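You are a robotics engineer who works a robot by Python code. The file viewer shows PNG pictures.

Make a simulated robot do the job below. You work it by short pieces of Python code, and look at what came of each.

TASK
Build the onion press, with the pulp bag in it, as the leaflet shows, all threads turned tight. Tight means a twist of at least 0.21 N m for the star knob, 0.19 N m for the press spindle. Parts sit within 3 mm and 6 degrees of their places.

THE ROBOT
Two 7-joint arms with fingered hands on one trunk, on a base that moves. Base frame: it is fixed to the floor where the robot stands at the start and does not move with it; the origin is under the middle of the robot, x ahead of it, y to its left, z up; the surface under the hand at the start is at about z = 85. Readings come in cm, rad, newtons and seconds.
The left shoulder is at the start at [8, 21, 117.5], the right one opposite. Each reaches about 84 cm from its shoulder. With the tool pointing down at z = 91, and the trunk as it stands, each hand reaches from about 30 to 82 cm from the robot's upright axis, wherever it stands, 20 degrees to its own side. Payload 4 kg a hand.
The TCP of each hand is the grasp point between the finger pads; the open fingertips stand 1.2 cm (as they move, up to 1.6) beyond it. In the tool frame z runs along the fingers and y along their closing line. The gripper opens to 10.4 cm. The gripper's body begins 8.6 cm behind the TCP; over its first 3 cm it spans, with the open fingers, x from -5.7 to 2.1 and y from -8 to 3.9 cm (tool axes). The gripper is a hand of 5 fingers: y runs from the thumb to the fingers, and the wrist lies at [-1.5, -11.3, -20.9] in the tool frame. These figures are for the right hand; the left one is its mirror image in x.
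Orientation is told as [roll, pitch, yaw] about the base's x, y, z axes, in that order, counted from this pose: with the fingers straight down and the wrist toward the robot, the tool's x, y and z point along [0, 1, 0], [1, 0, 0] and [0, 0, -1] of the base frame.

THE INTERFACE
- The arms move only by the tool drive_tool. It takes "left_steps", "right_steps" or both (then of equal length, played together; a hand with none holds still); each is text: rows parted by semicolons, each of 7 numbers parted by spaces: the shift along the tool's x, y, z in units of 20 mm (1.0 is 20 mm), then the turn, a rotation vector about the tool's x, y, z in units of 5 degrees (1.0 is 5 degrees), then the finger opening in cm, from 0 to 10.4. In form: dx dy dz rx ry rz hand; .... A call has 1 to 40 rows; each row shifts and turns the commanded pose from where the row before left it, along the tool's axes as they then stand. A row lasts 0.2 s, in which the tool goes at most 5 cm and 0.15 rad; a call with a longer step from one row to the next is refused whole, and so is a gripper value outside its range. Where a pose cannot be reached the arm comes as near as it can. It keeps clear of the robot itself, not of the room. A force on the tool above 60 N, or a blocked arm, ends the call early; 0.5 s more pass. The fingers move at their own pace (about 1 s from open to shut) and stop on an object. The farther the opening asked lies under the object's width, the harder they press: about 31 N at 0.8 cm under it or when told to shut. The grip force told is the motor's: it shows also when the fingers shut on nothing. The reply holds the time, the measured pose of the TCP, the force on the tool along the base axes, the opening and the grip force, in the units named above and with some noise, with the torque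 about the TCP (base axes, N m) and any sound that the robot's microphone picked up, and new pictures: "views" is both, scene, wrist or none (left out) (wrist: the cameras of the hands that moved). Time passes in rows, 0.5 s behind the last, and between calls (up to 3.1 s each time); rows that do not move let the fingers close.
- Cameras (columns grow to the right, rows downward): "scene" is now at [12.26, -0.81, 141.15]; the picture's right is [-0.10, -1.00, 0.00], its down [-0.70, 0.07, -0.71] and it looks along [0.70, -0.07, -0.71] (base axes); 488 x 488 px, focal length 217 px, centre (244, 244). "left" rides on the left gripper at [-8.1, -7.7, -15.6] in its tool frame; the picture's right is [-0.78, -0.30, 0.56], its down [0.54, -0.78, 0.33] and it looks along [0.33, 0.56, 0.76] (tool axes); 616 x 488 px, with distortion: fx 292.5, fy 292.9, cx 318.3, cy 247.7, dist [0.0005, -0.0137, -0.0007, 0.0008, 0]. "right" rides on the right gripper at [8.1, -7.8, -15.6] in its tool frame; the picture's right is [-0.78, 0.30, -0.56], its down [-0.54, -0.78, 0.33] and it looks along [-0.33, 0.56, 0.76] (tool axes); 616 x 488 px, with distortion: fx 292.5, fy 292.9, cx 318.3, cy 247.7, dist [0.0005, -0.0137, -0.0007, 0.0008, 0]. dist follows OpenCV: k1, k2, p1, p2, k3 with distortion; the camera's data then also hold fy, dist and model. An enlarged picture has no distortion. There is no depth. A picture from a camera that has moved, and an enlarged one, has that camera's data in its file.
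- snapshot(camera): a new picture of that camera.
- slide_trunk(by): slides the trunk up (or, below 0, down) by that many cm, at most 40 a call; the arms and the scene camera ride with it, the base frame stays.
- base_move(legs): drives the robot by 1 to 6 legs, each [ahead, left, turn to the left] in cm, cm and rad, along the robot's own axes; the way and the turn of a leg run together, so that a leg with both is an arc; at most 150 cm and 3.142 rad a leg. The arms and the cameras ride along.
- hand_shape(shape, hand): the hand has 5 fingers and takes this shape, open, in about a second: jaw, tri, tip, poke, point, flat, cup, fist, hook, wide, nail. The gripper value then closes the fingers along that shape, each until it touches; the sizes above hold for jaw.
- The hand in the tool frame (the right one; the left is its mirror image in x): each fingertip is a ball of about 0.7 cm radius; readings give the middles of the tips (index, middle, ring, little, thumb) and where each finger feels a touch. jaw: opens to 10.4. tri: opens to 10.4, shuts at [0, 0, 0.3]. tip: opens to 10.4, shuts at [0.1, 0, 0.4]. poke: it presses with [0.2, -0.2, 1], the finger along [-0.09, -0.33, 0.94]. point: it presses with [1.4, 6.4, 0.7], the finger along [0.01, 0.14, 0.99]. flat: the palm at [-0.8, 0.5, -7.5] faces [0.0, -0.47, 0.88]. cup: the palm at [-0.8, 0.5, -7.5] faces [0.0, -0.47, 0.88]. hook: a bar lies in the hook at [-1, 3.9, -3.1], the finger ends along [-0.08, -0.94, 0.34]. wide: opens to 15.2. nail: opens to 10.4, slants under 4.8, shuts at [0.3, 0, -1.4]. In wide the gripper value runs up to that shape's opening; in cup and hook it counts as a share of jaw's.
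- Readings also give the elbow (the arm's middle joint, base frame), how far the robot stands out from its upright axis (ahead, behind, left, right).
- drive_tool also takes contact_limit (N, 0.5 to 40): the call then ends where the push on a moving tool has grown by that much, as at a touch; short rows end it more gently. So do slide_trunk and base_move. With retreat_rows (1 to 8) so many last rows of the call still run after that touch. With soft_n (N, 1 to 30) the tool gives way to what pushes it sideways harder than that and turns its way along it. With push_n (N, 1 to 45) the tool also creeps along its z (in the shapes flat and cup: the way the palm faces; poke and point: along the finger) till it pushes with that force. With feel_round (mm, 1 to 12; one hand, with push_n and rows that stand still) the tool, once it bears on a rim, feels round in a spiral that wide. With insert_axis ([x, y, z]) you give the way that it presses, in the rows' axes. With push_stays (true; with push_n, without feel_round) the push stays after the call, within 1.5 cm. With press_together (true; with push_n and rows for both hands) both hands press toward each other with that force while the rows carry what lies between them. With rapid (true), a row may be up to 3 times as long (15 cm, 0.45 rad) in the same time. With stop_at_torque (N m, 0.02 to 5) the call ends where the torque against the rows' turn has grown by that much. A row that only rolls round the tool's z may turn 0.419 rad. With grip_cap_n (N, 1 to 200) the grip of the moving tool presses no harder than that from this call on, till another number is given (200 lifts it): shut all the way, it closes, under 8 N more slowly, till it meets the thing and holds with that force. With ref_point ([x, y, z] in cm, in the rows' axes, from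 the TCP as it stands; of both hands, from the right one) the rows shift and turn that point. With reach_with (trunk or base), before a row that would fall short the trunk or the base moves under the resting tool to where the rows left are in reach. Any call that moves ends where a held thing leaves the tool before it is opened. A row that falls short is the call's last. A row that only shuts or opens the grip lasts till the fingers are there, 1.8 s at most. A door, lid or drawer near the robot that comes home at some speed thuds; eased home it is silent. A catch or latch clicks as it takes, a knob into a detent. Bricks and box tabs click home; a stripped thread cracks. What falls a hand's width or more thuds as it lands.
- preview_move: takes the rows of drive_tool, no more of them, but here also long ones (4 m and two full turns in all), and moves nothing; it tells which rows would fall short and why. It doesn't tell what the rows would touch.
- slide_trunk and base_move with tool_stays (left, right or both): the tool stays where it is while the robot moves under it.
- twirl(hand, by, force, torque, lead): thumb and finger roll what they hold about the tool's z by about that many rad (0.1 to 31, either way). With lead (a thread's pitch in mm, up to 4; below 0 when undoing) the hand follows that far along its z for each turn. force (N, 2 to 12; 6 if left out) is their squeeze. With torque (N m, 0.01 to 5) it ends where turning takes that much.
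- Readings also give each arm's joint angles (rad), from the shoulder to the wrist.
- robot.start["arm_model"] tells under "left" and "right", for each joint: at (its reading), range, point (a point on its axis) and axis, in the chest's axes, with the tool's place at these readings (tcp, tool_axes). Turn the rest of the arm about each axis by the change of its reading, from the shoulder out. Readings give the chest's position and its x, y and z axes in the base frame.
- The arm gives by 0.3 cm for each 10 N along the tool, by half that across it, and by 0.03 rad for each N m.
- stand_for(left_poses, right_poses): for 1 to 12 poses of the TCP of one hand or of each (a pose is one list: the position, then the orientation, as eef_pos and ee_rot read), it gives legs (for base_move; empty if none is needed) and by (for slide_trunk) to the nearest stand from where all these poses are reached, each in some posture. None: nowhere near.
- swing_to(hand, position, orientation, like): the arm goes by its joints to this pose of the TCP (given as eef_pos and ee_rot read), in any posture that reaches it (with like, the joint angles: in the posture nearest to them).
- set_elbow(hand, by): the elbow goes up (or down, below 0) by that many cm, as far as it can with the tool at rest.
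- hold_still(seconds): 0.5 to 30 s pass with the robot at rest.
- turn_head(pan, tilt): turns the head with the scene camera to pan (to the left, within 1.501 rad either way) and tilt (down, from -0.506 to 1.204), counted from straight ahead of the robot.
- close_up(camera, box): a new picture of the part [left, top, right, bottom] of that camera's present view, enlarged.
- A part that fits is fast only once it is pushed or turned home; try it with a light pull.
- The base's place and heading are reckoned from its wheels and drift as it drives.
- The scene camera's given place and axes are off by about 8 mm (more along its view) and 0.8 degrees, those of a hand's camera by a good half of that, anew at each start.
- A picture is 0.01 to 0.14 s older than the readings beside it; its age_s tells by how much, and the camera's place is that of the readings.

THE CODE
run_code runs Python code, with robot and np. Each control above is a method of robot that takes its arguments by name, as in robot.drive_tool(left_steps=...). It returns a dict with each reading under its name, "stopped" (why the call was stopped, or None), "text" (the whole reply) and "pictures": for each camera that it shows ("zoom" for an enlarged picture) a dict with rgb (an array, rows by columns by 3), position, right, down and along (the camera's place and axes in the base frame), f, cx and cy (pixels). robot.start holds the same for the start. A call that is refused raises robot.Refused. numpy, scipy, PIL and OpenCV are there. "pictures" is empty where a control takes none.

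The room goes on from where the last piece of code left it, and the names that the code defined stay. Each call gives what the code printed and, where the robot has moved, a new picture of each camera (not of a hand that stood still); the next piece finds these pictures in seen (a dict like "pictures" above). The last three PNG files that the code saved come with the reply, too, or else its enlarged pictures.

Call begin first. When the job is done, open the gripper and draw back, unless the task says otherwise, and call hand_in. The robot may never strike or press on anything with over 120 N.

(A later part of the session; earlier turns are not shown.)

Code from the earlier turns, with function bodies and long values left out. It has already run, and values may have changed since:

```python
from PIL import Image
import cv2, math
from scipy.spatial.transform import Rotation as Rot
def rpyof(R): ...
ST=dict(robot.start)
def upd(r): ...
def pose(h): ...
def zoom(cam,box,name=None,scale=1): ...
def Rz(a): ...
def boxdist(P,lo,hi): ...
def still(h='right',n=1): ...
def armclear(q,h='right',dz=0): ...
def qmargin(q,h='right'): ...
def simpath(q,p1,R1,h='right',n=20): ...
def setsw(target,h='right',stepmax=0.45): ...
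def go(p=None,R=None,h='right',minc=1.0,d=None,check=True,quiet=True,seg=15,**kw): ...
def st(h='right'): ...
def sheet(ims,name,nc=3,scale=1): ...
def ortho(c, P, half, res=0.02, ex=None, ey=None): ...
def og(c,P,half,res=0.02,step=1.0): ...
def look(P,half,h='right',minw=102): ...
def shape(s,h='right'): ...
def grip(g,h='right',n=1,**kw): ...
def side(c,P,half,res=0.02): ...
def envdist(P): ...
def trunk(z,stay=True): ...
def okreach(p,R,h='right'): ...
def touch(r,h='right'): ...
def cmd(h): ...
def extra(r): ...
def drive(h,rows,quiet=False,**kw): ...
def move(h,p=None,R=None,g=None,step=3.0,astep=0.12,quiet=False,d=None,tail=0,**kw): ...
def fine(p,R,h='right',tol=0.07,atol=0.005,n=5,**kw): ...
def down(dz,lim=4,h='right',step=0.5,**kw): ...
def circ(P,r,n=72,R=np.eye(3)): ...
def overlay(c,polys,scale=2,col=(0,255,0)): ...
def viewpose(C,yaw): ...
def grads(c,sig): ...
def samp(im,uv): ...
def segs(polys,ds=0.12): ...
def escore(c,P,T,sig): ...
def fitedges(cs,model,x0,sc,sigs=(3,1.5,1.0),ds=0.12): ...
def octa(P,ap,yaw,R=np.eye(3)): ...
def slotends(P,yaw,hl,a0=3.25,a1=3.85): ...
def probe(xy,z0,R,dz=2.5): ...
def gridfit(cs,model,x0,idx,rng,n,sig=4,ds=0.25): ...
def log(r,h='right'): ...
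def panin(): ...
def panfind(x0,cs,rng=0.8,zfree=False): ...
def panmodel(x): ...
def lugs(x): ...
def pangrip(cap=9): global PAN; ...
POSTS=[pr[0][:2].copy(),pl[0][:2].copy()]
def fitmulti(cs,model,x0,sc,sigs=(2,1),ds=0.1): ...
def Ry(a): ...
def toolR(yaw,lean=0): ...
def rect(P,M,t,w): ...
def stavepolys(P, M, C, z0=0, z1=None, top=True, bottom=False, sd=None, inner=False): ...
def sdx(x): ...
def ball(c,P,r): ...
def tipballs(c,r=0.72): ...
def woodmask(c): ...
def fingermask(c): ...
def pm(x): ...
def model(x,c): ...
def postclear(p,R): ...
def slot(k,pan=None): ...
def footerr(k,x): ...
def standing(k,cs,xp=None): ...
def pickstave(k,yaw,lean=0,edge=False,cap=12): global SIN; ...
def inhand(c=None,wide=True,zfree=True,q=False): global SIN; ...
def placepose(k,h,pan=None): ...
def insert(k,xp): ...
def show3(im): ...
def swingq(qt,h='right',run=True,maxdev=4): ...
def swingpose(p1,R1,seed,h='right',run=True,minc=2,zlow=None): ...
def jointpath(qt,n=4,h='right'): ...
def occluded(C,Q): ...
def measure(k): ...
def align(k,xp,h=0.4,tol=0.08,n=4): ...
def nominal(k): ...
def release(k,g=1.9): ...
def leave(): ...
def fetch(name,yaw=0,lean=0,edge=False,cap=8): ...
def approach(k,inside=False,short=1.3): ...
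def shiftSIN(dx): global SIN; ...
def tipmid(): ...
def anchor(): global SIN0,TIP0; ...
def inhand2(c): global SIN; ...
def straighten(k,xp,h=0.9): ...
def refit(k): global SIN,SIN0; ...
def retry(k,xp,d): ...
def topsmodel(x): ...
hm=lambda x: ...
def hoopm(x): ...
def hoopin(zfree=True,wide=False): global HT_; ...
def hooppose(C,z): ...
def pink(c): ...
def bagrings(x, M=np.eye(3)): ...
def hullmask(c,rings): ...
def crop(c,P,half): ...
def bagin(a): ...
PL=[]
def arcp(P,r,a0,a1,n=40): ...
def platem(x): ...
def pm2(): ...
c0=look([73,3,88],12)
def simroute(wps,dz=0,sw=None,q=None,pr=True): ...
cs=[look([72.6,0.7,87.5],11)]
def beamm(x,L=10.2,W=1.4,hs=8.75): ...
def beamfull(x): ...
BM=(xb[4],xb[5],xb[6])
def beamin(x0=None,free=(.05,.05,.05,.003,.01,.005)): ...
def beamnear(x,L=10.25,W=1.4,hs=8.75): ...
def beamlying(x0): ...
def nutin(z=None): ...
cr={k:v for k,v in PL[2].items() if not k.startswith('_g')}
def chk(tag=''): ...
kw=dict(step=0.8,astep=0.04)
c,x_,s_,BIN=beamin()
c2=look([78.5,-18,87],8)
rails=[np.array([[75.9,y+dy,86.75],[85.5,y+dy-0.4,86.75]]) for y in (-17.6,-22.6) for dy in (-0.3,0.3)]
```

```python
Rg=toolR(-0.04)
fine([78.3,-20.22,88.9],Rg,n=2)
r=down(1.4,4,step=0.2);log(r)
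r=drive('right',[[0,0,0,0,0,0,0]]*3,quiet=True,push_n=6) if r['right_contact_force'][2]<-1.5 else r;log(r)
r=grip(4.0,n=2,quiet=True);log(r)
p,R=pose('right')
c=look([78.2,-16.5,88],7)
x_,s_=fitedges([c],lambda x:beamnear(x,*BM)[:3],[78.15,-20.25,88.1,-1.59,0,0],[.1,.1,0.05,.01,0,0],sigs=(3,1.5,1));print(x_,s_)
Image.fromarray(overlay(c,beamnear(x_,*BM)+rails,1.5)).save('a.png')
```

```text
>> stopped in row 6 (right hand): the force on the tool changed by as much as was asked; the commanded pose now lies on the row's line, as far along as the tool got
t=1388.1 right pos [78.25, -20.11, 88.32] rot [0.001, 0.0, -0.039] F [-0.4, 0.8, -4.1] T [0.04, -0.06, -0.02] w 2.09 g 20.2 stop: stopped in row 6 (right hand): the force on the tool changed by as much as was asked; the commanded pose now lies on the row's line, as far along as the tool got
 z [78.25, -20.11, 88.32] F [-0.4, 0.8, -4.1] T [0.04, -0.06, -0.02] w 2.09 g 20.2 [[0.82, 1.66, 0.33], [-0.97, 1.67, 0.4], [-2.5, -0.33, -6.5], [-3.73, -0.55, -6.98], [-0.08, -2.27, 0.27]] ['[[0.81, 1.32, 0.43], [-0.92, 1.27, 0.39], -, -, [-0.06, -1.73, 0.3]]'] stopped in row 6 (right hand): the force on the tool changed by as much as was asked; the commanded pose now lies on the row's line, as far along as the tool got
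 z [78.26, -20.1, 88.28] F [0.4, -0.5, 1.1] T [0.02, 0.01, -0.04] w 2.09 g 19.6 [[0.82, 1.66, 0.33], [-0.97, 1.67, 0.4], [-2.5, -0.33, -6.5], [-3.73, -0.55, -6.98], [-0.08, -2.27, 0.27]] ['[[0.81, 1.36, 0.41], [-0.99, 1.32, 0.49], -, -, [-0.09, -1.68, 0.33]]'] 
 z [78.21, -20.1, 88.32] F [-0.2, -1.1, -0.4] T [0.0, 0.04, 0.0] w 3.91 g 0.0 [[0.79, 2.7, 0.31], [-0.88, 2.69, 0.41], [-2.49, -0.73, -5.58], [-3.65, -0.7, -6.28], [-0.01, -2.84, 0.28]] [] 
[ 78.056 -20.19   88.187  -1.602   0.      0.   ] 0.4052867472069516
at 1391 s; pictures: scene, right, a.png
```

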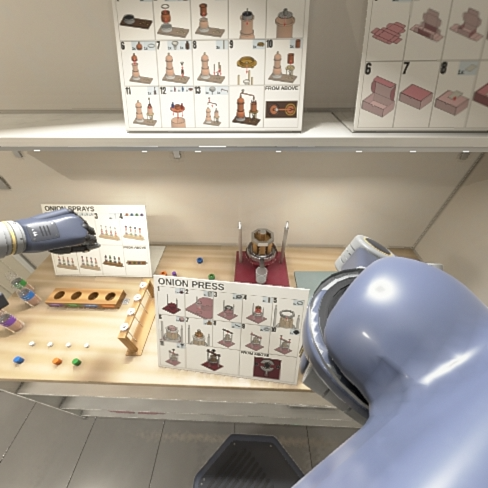

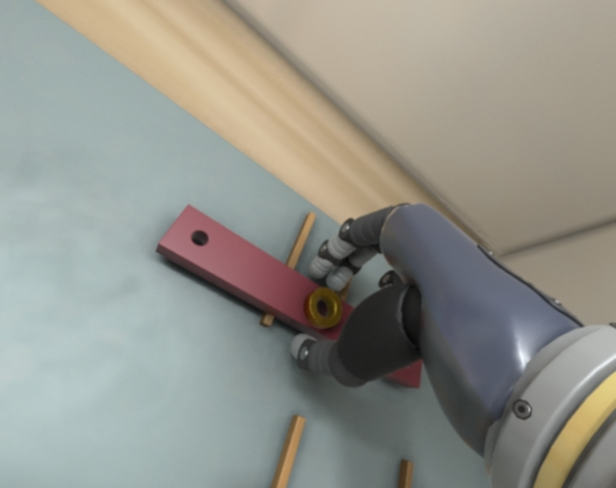

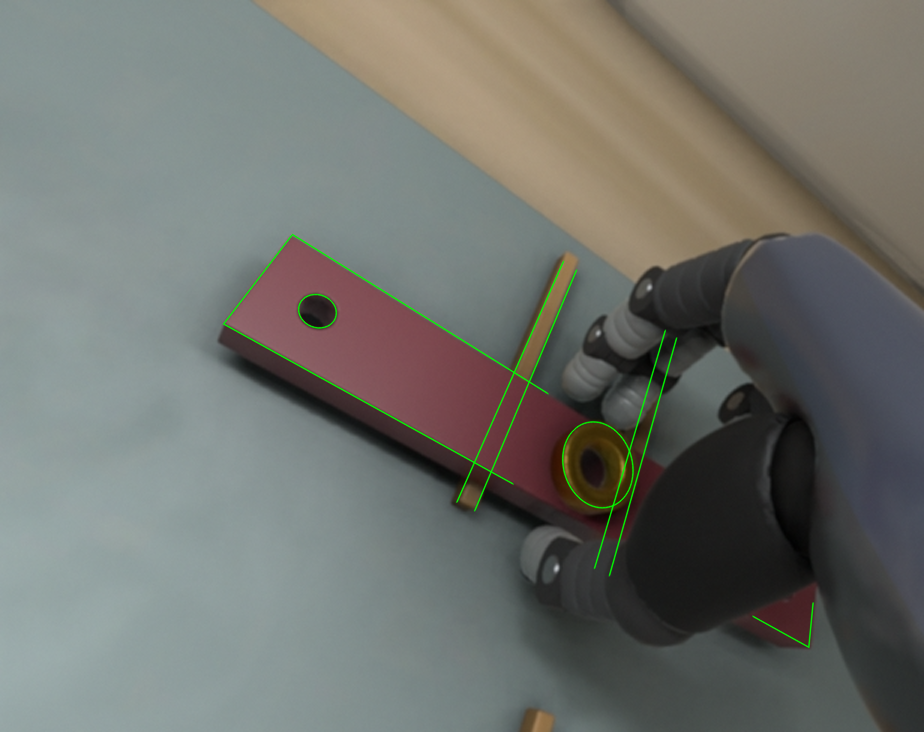

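```python
Rg=toolR(-0.032)
r=move('right',[78.2,-20.17,87.55],Rg,step=0.2,contact_limit=3,quiet=True);log(r)
print(fine([78.2,-20.17,87.55],Rg,n=3))
r=grip(2.4,n=4,grip_cap_n=200,quiet=True);log(r)
r=move('right',d=[0,0,0.7],step=0.3,quiet=True,tail=1); log(r)
def beamin(x0=None,free=(.04,.04,.04,.003,.01,.003),sigs=(3,1.5,1)):
    p,R=pose('right')
    best=None
    if x0 is None:
        x0s=[]
        for o_,M_ in ((BIN[0],BIN[1]),BNOM):
            o=p+R@o_;M=R@M_;e=Rot.from_matrix(M).as_euler('ZYX');x0s.append([*o,e[0],e[2],e[1]])
    else: x0s=[x0]
    c=look(np.array(x0s[0][:3])+Rz(x0s[0][3])@[-3,0,0],7.5)
    for x0 in x0s:
        for sg in (sigs,sigs[1:]):
            x_,s_=fitedges([c],lambda x:beamnear(x,*BM),x0,free,sigs=sg)
            if best is None or s_>best[1]: best=(x_,s_)
    x_,s_=best
    M=Rz(x_[3])@Rot.from_rotvec([x_[4],x_[5],0]).as_matrix()
    return c,x_,s_,(R.T@(x_[:3]-p),R.T@M)
p,R=pose('right')
c,x_,s_,BIN=beamin([78.06,-20.19,p[2]+0.62,-1.602,0,0]);print(x_,round(s_,2),BIN[0]);BNOM=BIN
Image.fromarray(overlay(c,beamnear(x_,*BM),1.5)).save('a.png')
for i in range(4):
    r=upd(robot.hold_still(seconds=4))
    if r['right_contact_force'][2]>-3: log(r);break
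    r=move('right',d=[0,0,1.0],step=1.0,quiet=True);r=move('right',d=[0,0,-1.0],step=1.0,quiet=True,tail=1);log(r)
    c,x_,s_,BIN=beamin();print(ST['time_s'],x_,round(s_,2),BIN[0])
    if r['right_contact_force'][2]>-3: break
Image.fromarray(overlay(c,beamnear(x_,*BM),1.5)).save('b.png')
```

```text
>> stopped in row 4 (right hand): the force on the tool changed by as much as was asked; the commanded pose now lies on the row's line, as far along as the tool got
 z [78.2, -20.23, 87.34] F [0.0, -0.4, 0.7] T [0.02, -0.03, -0.02] w 3.93 g 0.1 [[0.79, 2.7, 0.31], [-0.88, 2.69, 0.41], [-2.48, -0.68, -5.49], [-3.65, -0.94, -6.26], [-0.01, -2.84, 0.28]] ['[-, -, -, -, [0.38, -3.13, 1.25]]'] stopped in row 4 (right hand): the force on the tool changed by as much as was asked; the commanded pose now lies on the row's line, as far along as the tool got
[-0.04 -0.13  0.  ]
 z [78.26, -20.04, 87.55] F [-0.5, -0.3, 0.5] T [-0.01, -0.01, -0.02] w 2.55 g 7.4 [[0.91, 2.08, 0.39], [-0.89, 2.04, 0.42], [-2.39, -0.61, -6.4], [-3.62, -0.65, -7.01], [-0.02, -2.14, 0.33]] ['[[0.93, 1.52, 0.45], [-0.86, 1.47, 0.39], -, -, [-0.02, -1.44, 0.29]]'] 
 z [78.29, -20.16, 88.07] F [0.6, 0.7, -3.4] T [-0.01, -0.01, 0.04] w 2.54 g 9.1 [[0.91, 2.08, 0.39], [-0.89, 2.04, 0.42], [-2.44, -0.53, -6.53], [-3.7, -0.5, -7.01], [-0.02, -1.97, 0.31]] ['[[0.9, 1.44, 0.4], [-0.95, 1.52, 0.4], -, -, [0.02, -1.5, 0.3]]'] 
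[ 78.16  -20.14   88.246  -1.618  -0.019  -0.003] 0.41 [ 0.015 -0.131 -0.175]
 z [78.29, -20.17, 88.12] F [0.3, -0.6, -1.9] T [0.04, -0.02, 0.03] w 2.58 g 8.1 [[0.77, 1.99, 0.44], [-0.89, 2.04, 0.42], [-2.46, -0.34, -6.5], [-3.7, -0.5, -7.01], [0.1, -2.07, 0.31]] ['[[0.87, 1.44, 0.37], [-0.87, 1.56, 0.44], -, -, [0.11, -1.51, 0.28]]']
at 1403 s; pictures: scene, right, a.png, b.png
```

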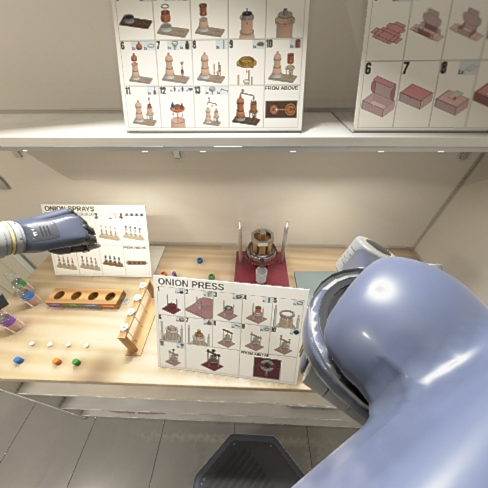

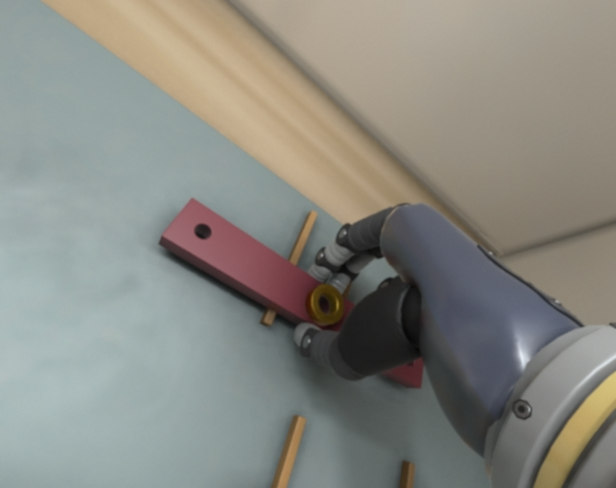

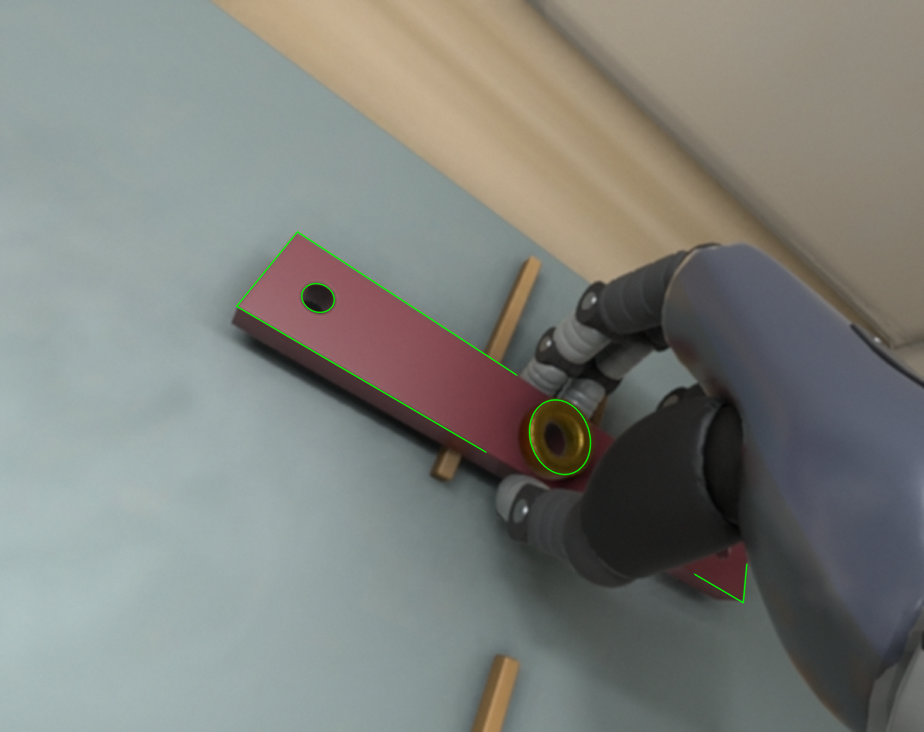

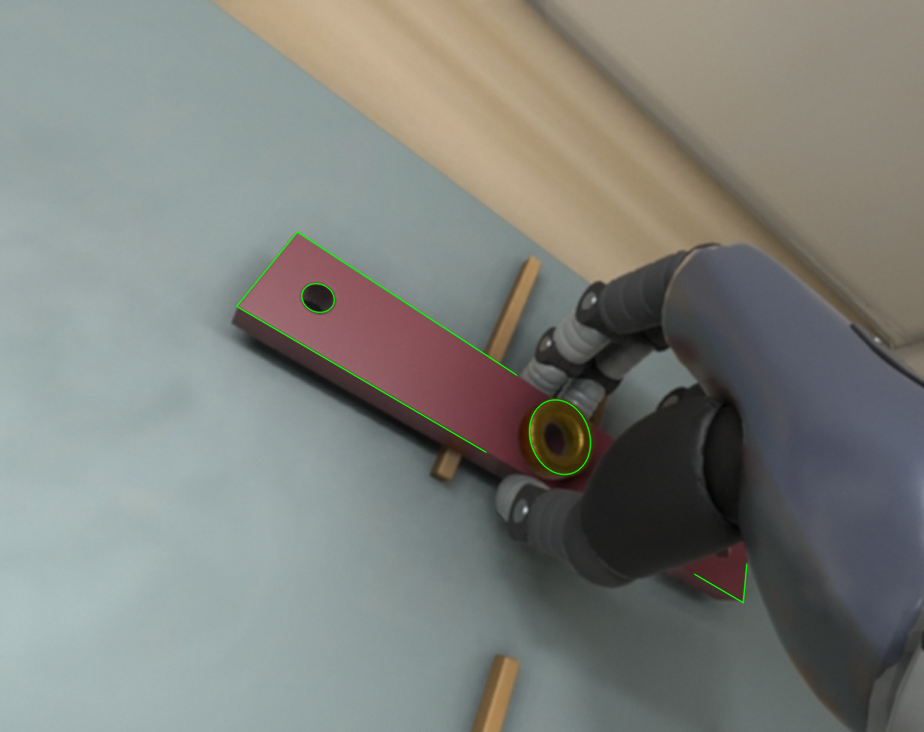

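```python
r=grip(4.0,n=2,quiet=True)
r=move('right',[78.25,-20.15,87.7],Rg,step=0.2,contact_limit=3,quiet=True)
print(fine([78.25,-20.15,87.55],Rg,n=3))
r=grip(0,n=4,grip_cap_n=28,quiet=True);log(r)
r=move('right',d=[0,0,0.8],step=0.3,quiet=True,tail=1); log(r)
p,R=pose('right')
c,x_,s_,BIN=beamin([78.1,-20.15,p[2]+0.62,-1.61,0,0]);print(x_,round(s_,2),BIN[0]);BNOM=BIN
Image.fromarray(overlay(c,beamnear(x_,*BM),1.5)).save('a.png')
for i in range(4):
    r=upd(robot.hold_still(seconds=4))
    if r['right_contact_force'][2]>-3: log(r);break
    r=move('right',d=[0,0,1.0],step=1.0,quiet=True);r=move('right',d=[0,0,-1.0],step=1.0,quiet=True,tail=1);log(r)
    c,x_,s_,BIN=beamin();print(ST['time_s'],x_,round(s_,2),BIN[0])
    if r['right_contact_force'][2]>-3: break
Image.fromarray(overlay(c,beamnear(x_,*BM),1.5)).save('b.png')
```

```text
[-0.08 -0.01 -0.1 ]
 z [78.29, -20.13, 87.61] F [-0.3, 0.8, 0.4] T [-0.02, 0.03, -0.01] w 2.11 g 27.7 [[0.85, 1.68, 0.38], [-0.86, 1.85, 0.48], [-2.44, -0.68, -6.24], [-3.62, -0.8, -6.81], [-0.03, -2.02, 0.3]] ['[[0.88, 1.4, 0.45], [-0.95, 1.4, 0.42], -, -, [-0.04, -1.61, 0.28]]'] 
 z [78.28, -20.13, 88.37] F [-0.4, 0.0, -5.0] T [0.0, 0.01, -0.01] w 2.11 g 28.0 [[0.85, 1.68, 0.38], [-0.86, 1.85, 0.48], [-2.51, -0.54, -6.55], [-3.63, -0.61, -7.14], [0.04, -2.06, 0.31]] ['[[0.89, 1.41, 0.45], [-0.83, 1.42, 0.44], -, -, [-0.02, -1.59, 0.33]]'] 
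[ 78.157 -20.162  88.922  -1.625  -0.014   0.007] 0.4 [-0.036 -0.121 -0.552]
 z [78.32, -20.23, 88.13] F [-0.6, 0.8, -5.3] T [0.01, -0.03, -0.03] w 2.11 g 27.6 [[0.85, 1.68, 0.38], [-0.86, 1.85, 0.48], [-2.51, -0.54, -6.55], [-3.63, -0.61, -7.14], [0.04, -2.06, 0.31]] ['[[0.9, 1.47, 0.39], [-0.85, 1.38, 0.5], -, -, [0.0, -1.61, 0.21]]'] 
1416.6 [ 78.072 -20.316  88.861  -1.627  -0.016   0.009] 0.4 [-0.094 -0.244 -0.731]
 z [78.18, -20.19, 88.18] F [0.4, 0.2, -6.2] T [0.0, -0.01, -0.01] w 2.06 g 27.9 [[0.85, 1.68, 0.38], [-0.86, 1.85, 0.48], [-2.53, -0.43, -6.54], [-3.63, -0.5, -7.12], [0.05, -1.99, 0.29]] ['[[0.88, 1.45, 0.4], [-0.92, 1.49, 0.44], -, -, [0.03, -1.62, 0.26]]'] 
1421.9 [ 78.052 -20.335  88.884  -1.613  -0.016   0.01 ] 0.4 [-0.15  -0.122 -0.704]
 z [78.23, -20.23, 88.27] F [0.4, 0.9, -5.1] T [0.01, -0.01, -0.04] w 2.07 g 27.7 [[0.82, 1.8, 0.45], [-0.88, 1.83, 0.34], [-2.53, -0.43, -6.54], [-3.63, -0.5, -7.12], [-0.01, -2.1, 0.31]] ['[[0.76, 1.4, 0.35], [-0.94, 1.4, 0.29], -, -, [-0.05, -1.61, 0.31]]'] 
1427.2 [ 78.046 -20.342  88.865  -1.628  -0.018  -0.018] 0.4 [-0.117 -0.18  -0.596]
 z [78.33, -20.34, 88.24] F [1.3, 0.3, -5.5] T [0.04, -0.02, 0.0] w 1.95 g 27.5 [[0.89, 1.78, 0.45], [-0.6, 1.8, 0.3], [-2.53, -0.43, -6.54], [-3.63, -0.5, -7.12], [-0.01, -2.1, 0.31]] ['[[0.86, 1.48, 0.43], [-0.68, 1.45, 0.35], -, -, [0.03, -1.56, 0.27]]'] 
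1432.7 [ 78.032 -20.251  88.861  -1.6    -0.008  -0.003] 0.4 [ 0.08  -0.299 -0.622]
at 1433 s; pictures: scene, right, a.png, b.png
```

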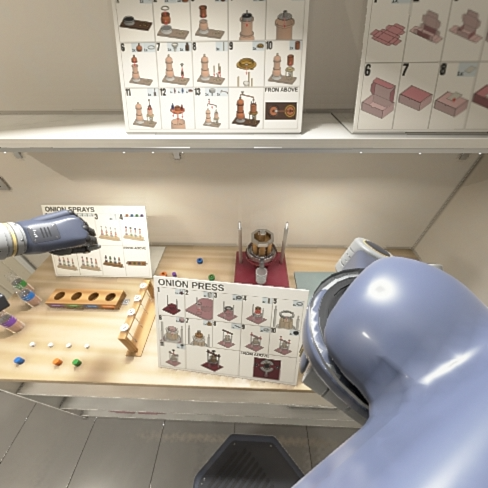

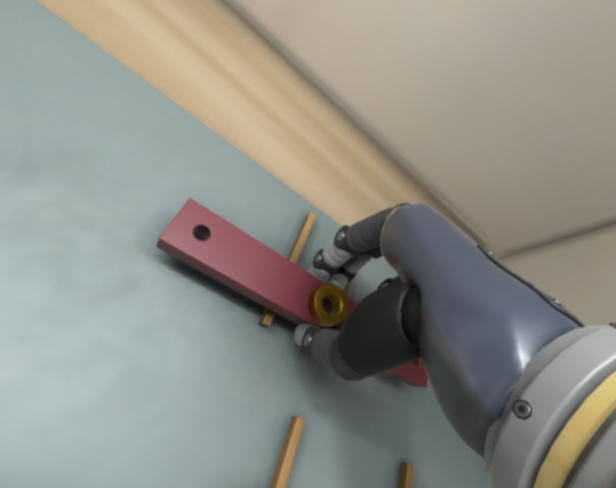

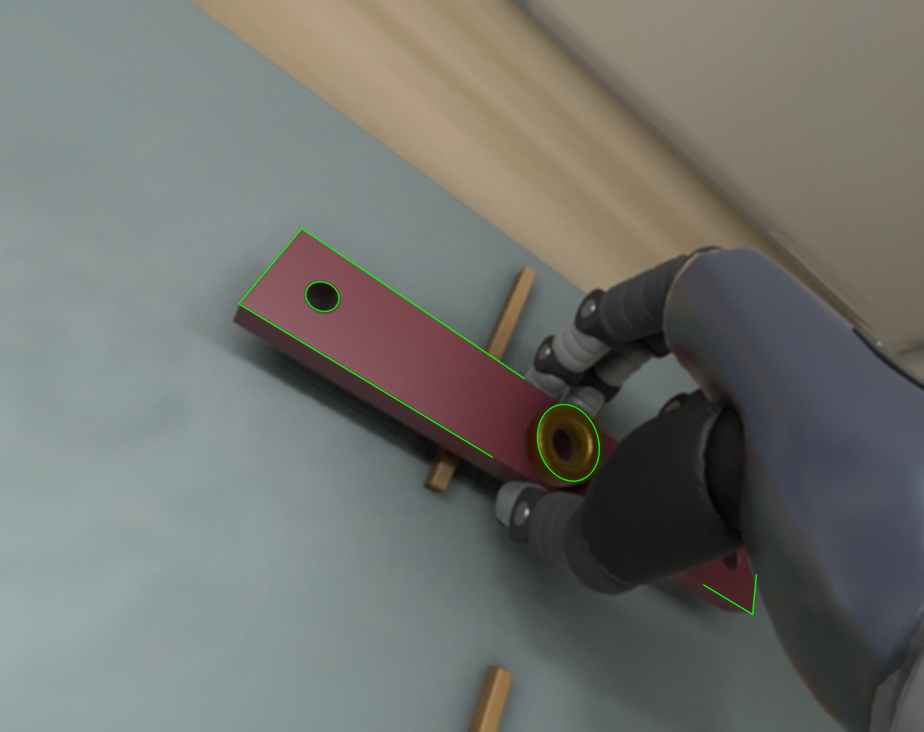

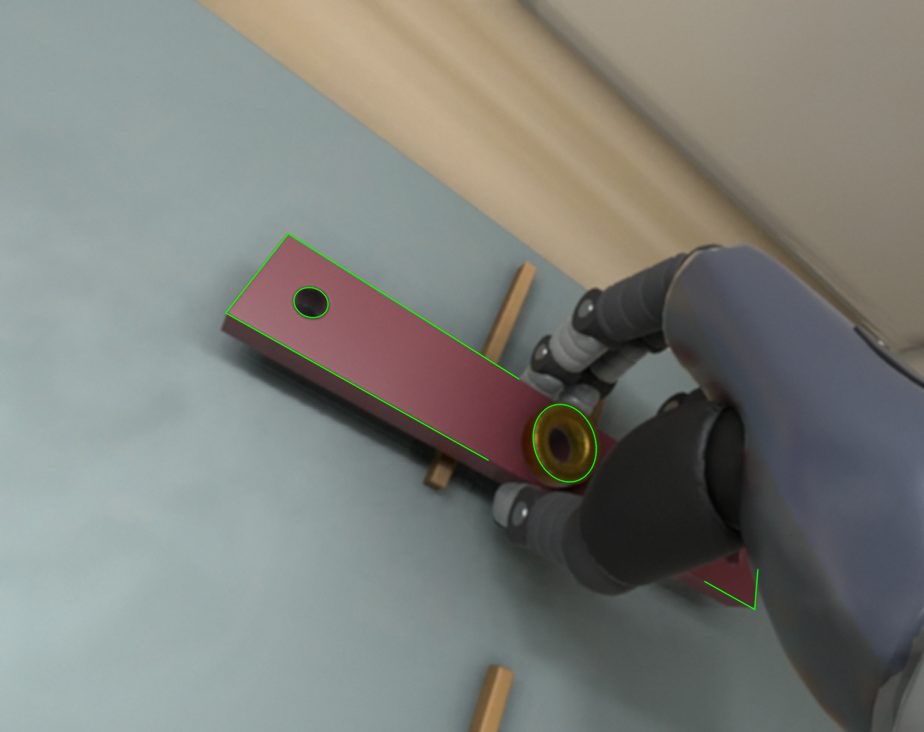

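```python
Rp=toolR(-0.053)
o,q=simroute([([77,-18,96],Rg),([76,-8,103],Rg)])
for dz in (0,3,6):
    print(dz);simroute([([78,6,107],Rp),([82,23.5,111.1],Rp),([92.9,23.5,111.1],Rp),([92.9,23.5,107.4],Rp)],dz,None,q)
```

```text
e 0.02 [ 1.14  1.27  1.77  0.98 -0.73 -1.21 -1.66] clr [ 9.8  8.3 10.3  5.2] qm 0.53 1 sw -1.54
  e 0.02 [ 0.76  1.4   1.79  1.51 -0.75 -1.37 -1.69] clr [ 9.6  8.1 10.1 13.1] qm 0.63 6 sw -1.53
0
  e 0.0 [ 0.26  1.52  1.81  1.83 -0.8  -1.25 -1.51] clr [ 9.5  8.  10.   9.9] qm 0.64 6 sw -1.46
  e 0.0 [-0.27  1.66  1.76  1.81 -1.08 -0.93 -0.98] clr [12.8 11.3  6.2  4.9] qm 0.5 2 sw -1.38
  e 0.02 [-0.01  1.62  1.74  1.34 -1.25 -0.88 -0.71] clr [16.9 15.4  1.5  0.7] qm 0.5 2 sw -1.41
  e 0.0 [ 0.    1.55  1.79  1.31 -1.18 -0.82 -0.74] clr [16.9 15.4  1.8  1. ] qm 0.55 2 sw -1.41
3
  e 0.0 [ 0.27  1.48  1.88  1.8  -0.72 -1.2  -1.56] clr [8.9 7.4 9.4 9.9] qm 0.68 3 sw -1.45
  e 0.0 [-0.24  1.66  1.88  1.8  -1.   -0.84 -1.07] clr [12.2 10.7  6.2  4.9] qm 0.5 2 sw -1.3
  e 0.02 [ 0.01  1.61  1.85  1.32 -1.24 -0.78 -0.77] clr [16.3 14.8  1.1  0.7] qm 0.5 2 sw -1.32
  e 0.0 [ 0.03  1.54  1.9   1.29 -1.17 -0.72 -0.8 ] clr [15.9 14.4  1.3  1. ] qm 0.56 2 sw -1.32
6
  e 0.0 [ 0.29  1.43  1.96  1.76 -0.66 -1.15 -1.6 ] clr [8.6 7.1 9.1 9.9] qm 0.61 3 sw -1.43
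  e 0.0 [-0.2   1.66  1.99  1.77 -0.92 -0.76 -1.17] clr [11.8 10.3  6.2  4.9] qm 0.51 2 sw -1.22
  e 0.02 [ 0.05  1.61  1.97  1.29 -1.23 -0.68 -0.83] clr [15.5 14.   0.4  0.7] qm 0.51 2 sw -1.22
  e 0.0 [ 0.07  1.54  2.01  1.25 -1.16 -0.63 -0.87] clr [15.  13.5  0.6  1. ] qm 0.55 3 sw -1.22
at 1433 s; pictures: none, as the robot has not moved
```

```python
def snapc(h):
    c=dict(robot.snapshot(camera=h)['pictures'][h]);c['cam']=h
    return c
L0=snapc('left');print({k:v for k,v in L0.items() if k!='rgb'})
pL0,RL0=pose('left');print(pL0,rpyof(RL0),ST['left_joint angles'],ST['left_elbow'] if 'left_elbow' in ST else [k for k in ST])
print(RL0)
camL=np.array(L0['position'])
for dzz,dyaw in ((0,-0.3),(6,-0.3),(12,-0.3),(15,-0.3)):
    Rn=Rz(dyaw)@RL0;pn=camL+Rz(dyaw)@(pL0-camL)+[0,0,dzz]
    qs,e=simpath(np.array(ST['left_joint angles']),pn,Rn,'left',10);print(pn,round(e,2),np.round(qs[-1],2),np.min([armclear(q,'left') for q in qs],0),qmargin(qs[-1],'left').min())
```

```text
{'position': array([ 50.17,  69.96, 128.3 ]), 'right': array([-0.235,  0.099, -0.967]), 'down': array([0.297, 0.955, 0.026]), 'along': array([ 0.925, -0.281, -0.254]), 'f': 292.5, 'cx': 318.3, 'cy': 247.7, 'fy': 292.9, 'dist': array([ 0.001, -0.014, -0.001,  0.001,  0.   ]), 'model': 'radial', 'age_s': 0.029, 'cam': 'left'}
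[ 68.62  67.91 123.61] [ 0.756 -0.124 -1.207] [0.262, 1.309, -0.981, 1.107, 1.62, -1.058, -1.538] [23.48, 75.73, 126.38]
[[ 0.65   0.353  0.673]
 [ 0.338 -0.927  0.16 ]
 [ 0.681  0.124 -0.722]]
[ 67.19   62.549 123.61 ] 0.01 [ 0.19  1.31 -0.93  1.02  1.79 -1.25 -1.79] [38.68  37.18  23.852 14.448] 0.7582182114241625
[ 67.19   62.549 129.61 ] 0.02 [ 0.16  1.44 -0.89  0.98  1.82 -1.31 -1.72] [39.618 38.118 23.88  15.504] 0.6953871915490417
[ 67.19   62.549 135.61 ] 0.0 [ 0.13  1.57 -0.85  0.89  1.85 -1.38 -1.68] [39.897 38.397 24.734 15.003] 0.5905665384803471
[ 67.19   62.549 138.61 ] 0.0 [ 0.1   1.65 -0.83  0.82  1.86 -1.42 -1.67] [40.036 38.536 25.104 14.721] 0.518291869815418
at 1433 s; pictures: none, as the robot has not moved
```

```python
LV=[]
for dzz in (0,8,15):
    Rn=Rz(-0.3)@RL0;pn=camL+Rz(-0.3)@(pL0-camL)+[0,0,dzz]
    go(pn,Rn,h='left');r=still();print(r['right_contact_force'])
    c=snapc('left');LV.append(c);
    z=dict(zoom('left',[20,0,320,238]));LV.append(z)
sheet([c['rgb'] for c in LV[0::2]],'a.png',3);sheet([c['rgb'] for c in LV[1::2]],'b.png',3)
```

```text
[0.3, -0.7, -5.6]
[0.0, 0.3, -5.8]
[-0.9, 0.2, -5.8]
at 1437 s; pictures: scene, left, a.png, b.png
```

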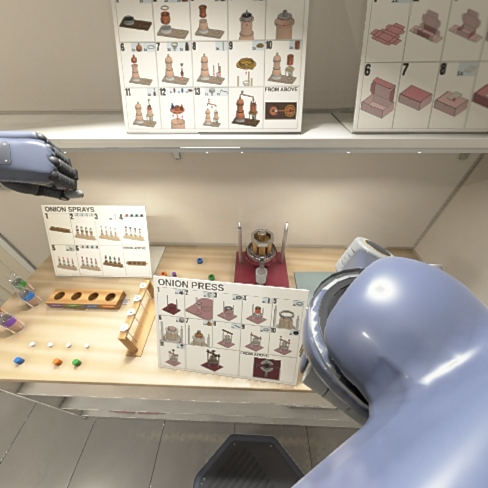

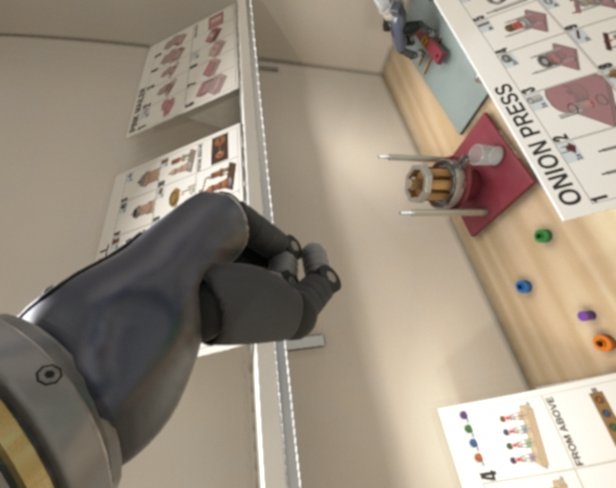

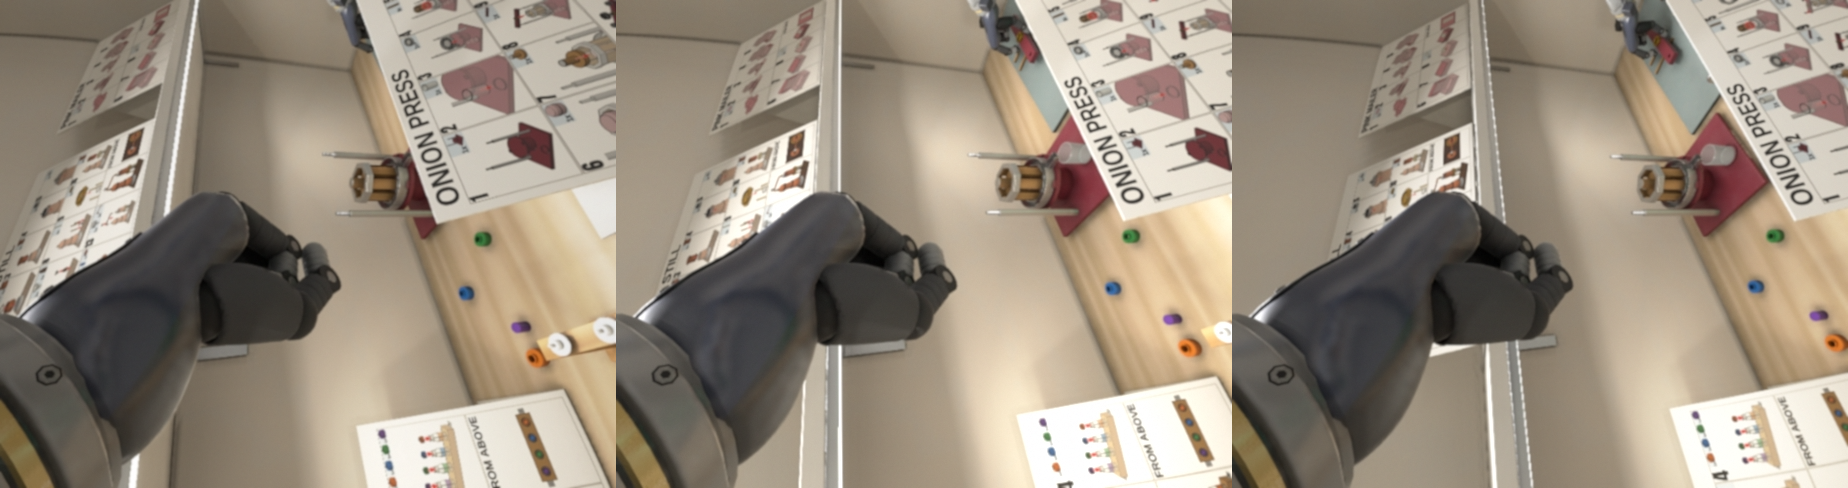

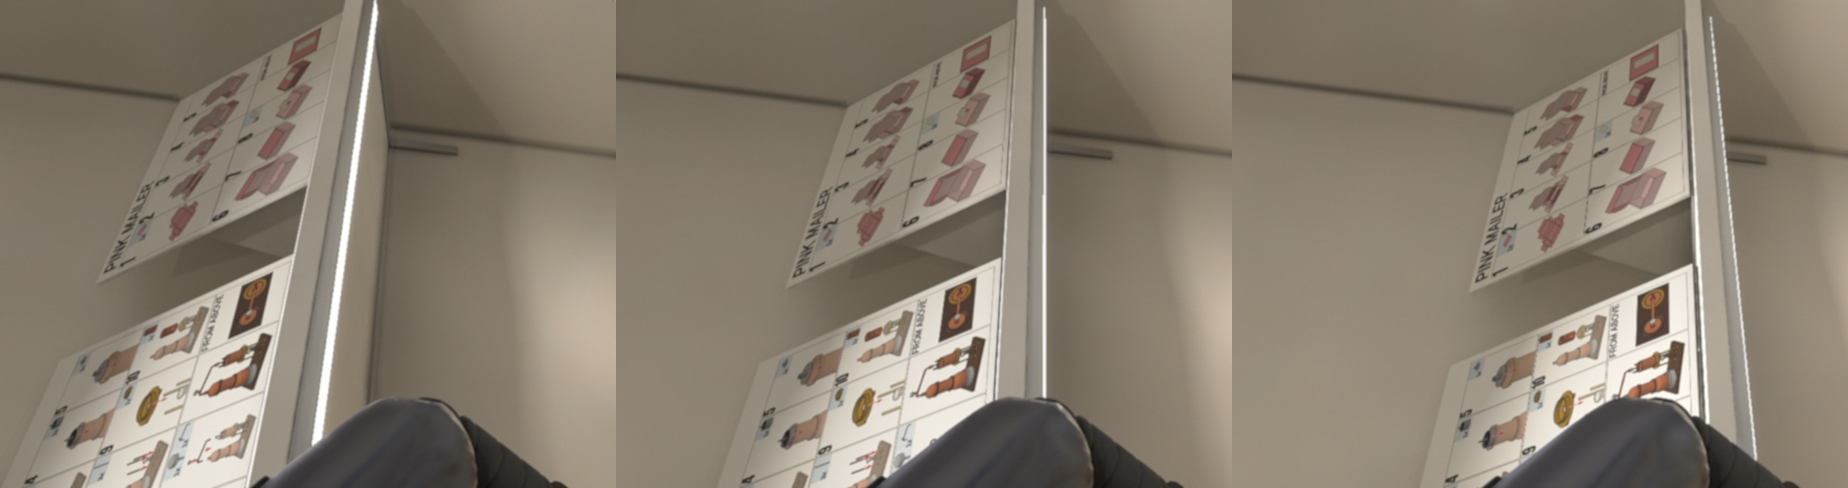

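```python
ims=[]
for c in LV[1::2]:
    im=ortho(c,[80.5,15,141],(25,6),0.04,[-0.05,-1,0],[0,0,-1.]).copy()
    for z in range(135,148):
        v=int(round(150-(z-141)/0.04));cv2.line(im,(0,v),(15,v),(0,255,0),1);cv2.putText(im,f'{z}',(16,v+4),0,0.4,(0,255,0),1)
        cv2.line(im,(410,v),(420,v),(0,255,0),1);cv2.putText(im,f'{z}',(421,v+4),0,0.4,(0,255,0),1)
    ims.append(im);print(c['position'])
sheet(ims,'a.png',1)
```

```text
[ 49.99  69.76 128.14]
[ 50.1   69.86 136.31]
[ 50.08  69.73 143.31]
at 1437 s; pictures: a.png
```

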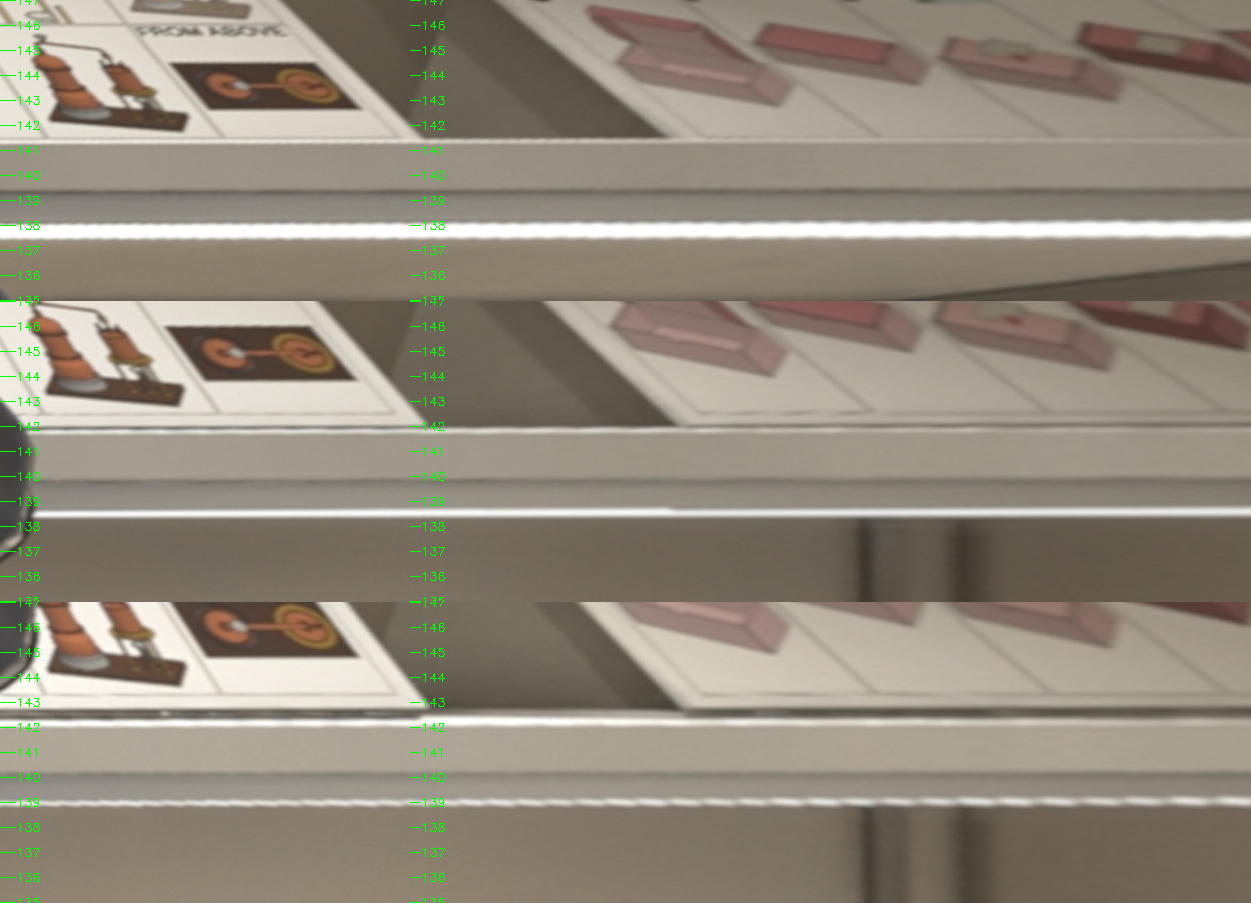

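```python
def envdist(P):
    P=np.asarray(P,float)
    xs=P.copy();xs[...,0]-=0.05*(P[...,1]+44)
    d=np.minimum(boxdist(xs,[79.7,-46,138.4],[82.2,150,140]),boxdist(P,[43,-48,0],[110,150,86]))
    d=np.minimum(d,P[...,1]+47.5); d=np.minimum(d,100-xs[...,0])
    d=np.minimum(d,boxdist(xs,[79.1,-46,139.8],[105,150,180]))
    a=np.array([47.0,85.]);b=np.array([62.5,111.]);xz=P[...,[0,2]].copy();xz[...,0]-=0.1*np.clip(P[...,1]-15,0,42)
    t=np.clip(((xz-a)@(b-a))/((b-a)@(b-a)),0,1);dd=np.linalg.norm(xz-(a+t[...,None]*(b-a)),axis=-1)
    dy=np.maximum(0,np.maximum(14.5-P[...,1],P[...,1]-60))
    d=np.minimum(d,np.hypot(dd,dy))
    for c in POSTS:
        d=np.minimum(d,np.hypot(np.maximum(0,np.linalg.norm(P[...,:2]-c,axis=-1)-0.7),np.maximum(0,P[...,2]-109)))
    return d
go(camL+Rz(-0.3)@(pL0-camL)+[0,0,6],Rz(-0.3)@RL0,h='left')
kw=dict(step=1.2,astep=0.04)
go([77.5,-19,93],Rg,**kw);chk()
c,x_,s_,BIN=beamin();print(x_,round(s_,2),BIN[0])
go([76,-8,102],Rg,**kw);chk()
c,x_,s_,BIN=beamin();print(x_,round(s_,2),BIN[0])
assert BIN[0][2]<-0.25
go([78,6,106],Rp,**kw)
go([79,15,110],Rp,**kw);chk();st()
c,x_,s_,BIN=beamin();print(x_,round(s_,2),BIN[0])
p,R=pose('right');W=p+R@np.array([-1.5,-11.35,-20.9]);print(W)
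L=look(W,12,'left')
Image.fromarray(side(L,W,(12,10),0.03)).save('a.png')
```

```text
1440.2 [77.38, -18.93, 93.09] Fz -6.5 w 1.92 : [[0.94, 1.37, 0.4], [-0.76, 1.43, 0.44], -, -, [-0.01, -1.54, 0.31]]
[ 77.232 -18.945  93.723  -1.604  -0.021   0.022] 0.41 [-0.02  -0.146 -0.633]
 1443.6 [75.95, -8.15, 102.06] Fz -5.0 w 1.97 : [[0.78, 1.42, 0.39], [-0.77, 1.25, 0.36], -, -, [0.33, -1.73, 0.33]]
[ 75.678  -7.981 102.963  -1.687  -0.054   0.026] 0.43 [ 0.161 -0.275 -0.903]
 1449.7 [78.85, 14.98, 110.18] Fz -6.1 w 1.98 : [[0.76, 1.4, 0.47], [-0.88, 1.36, 0.38], -, -, [-0.06, -1.61, 0.27]]
right pos [ 78.85  14.98 110.18] rot [-0.001  0.001 -0.053] F [-0.3, -0.4, -6.1] w 1.98 g 27.8 | sw -1.43 qm 0.57(j2) clr [20.8 19.3 11.9 10. ] zs 136.01
[ 78.788  14.924 110.751  -1.633  -0.027   0.011] 0.45 [-0.06  -0.06  -0.571]
[ 67.458  14.103 131.093]
at 1450 s; pictures: scene, right, left, a.png
```

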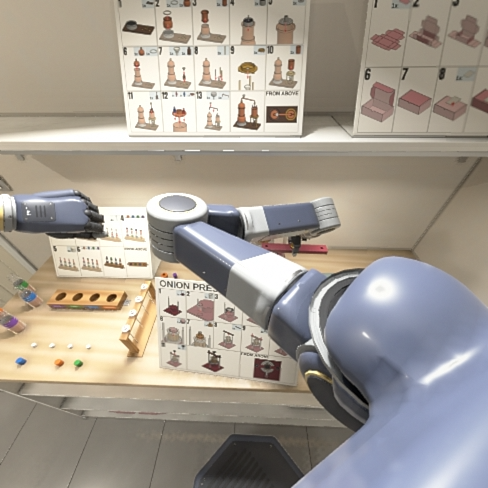

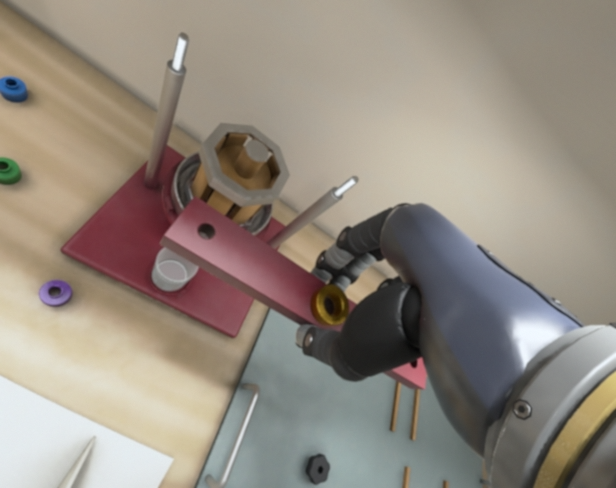

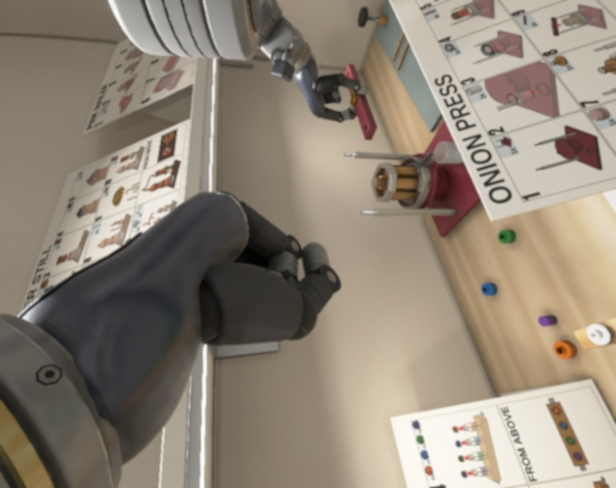

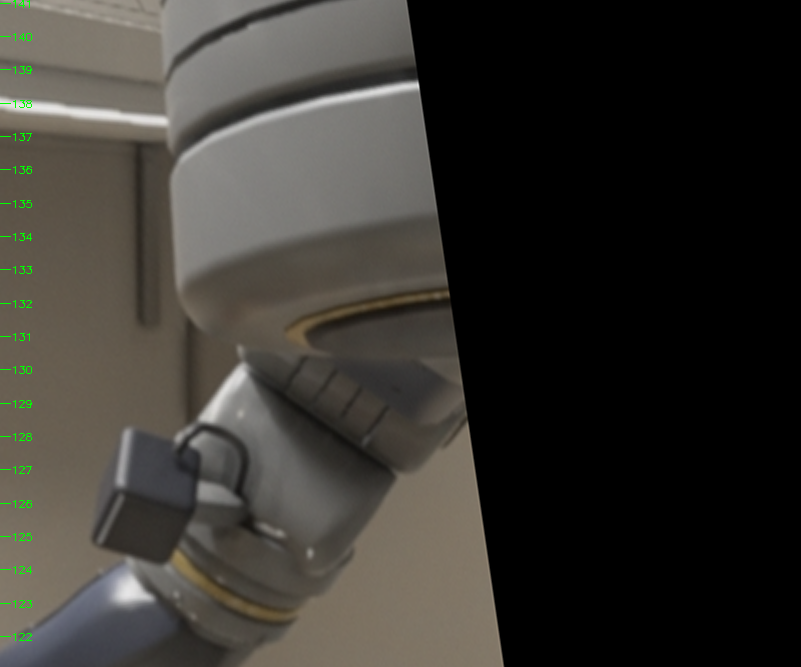

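```python
setsw(-1.65)
go([82,23.5,110.9],Rp,**kw)
go([88,23.5,110.9],Rp,**kw);chk();st()
c,x_,s_,BIN=beamin();print(x_,round(s_,2),BIN[0])
p,R=pose('right');W=p+R@np.array([-1.5,-11.35,-20.9]);print(W,ST['right_elbow'])
L=look(W,12,'left')
Image.fromarray(side(L,W,(12,10),0.03)).save('a.png')
print([np.min([armclear(q) for q in simpath(np.array(ST['right_joint angles']),[92.9,23.5,110.9],Rp)[0]],0)])
```

```text
swivel -1.72
 1455.7 [88.03, 23.27, 111.06] Fz -5.7 w 1.97 h: [[0.7, 1.46, 0.31], [-0.8, 1.48, 0.46], -, -, [-0.08, -1.61, 0.29]]
right pos [ 88.03  23.27 111.06] rot [-0.002  0.002 -0.05 ] F [-0.1, -0.3, -5.7] w 1.97 g 27.6 | sw -1.74 qm 0.78(j2) clr [16.3 14.8  4.1  2.9] zs 135.81
[ 87.84   23.119 111.553  -1.611  -0.014   0.016] 0.37 [-0.161 -0.183 -0.492]
[ 76.663  22.379 131.986] [54.84, 42.86, 130.17]
[array([15.299, 13.799,  1.751,  0.473])]
at 1456 s; pictures: scene, right, a.png
```

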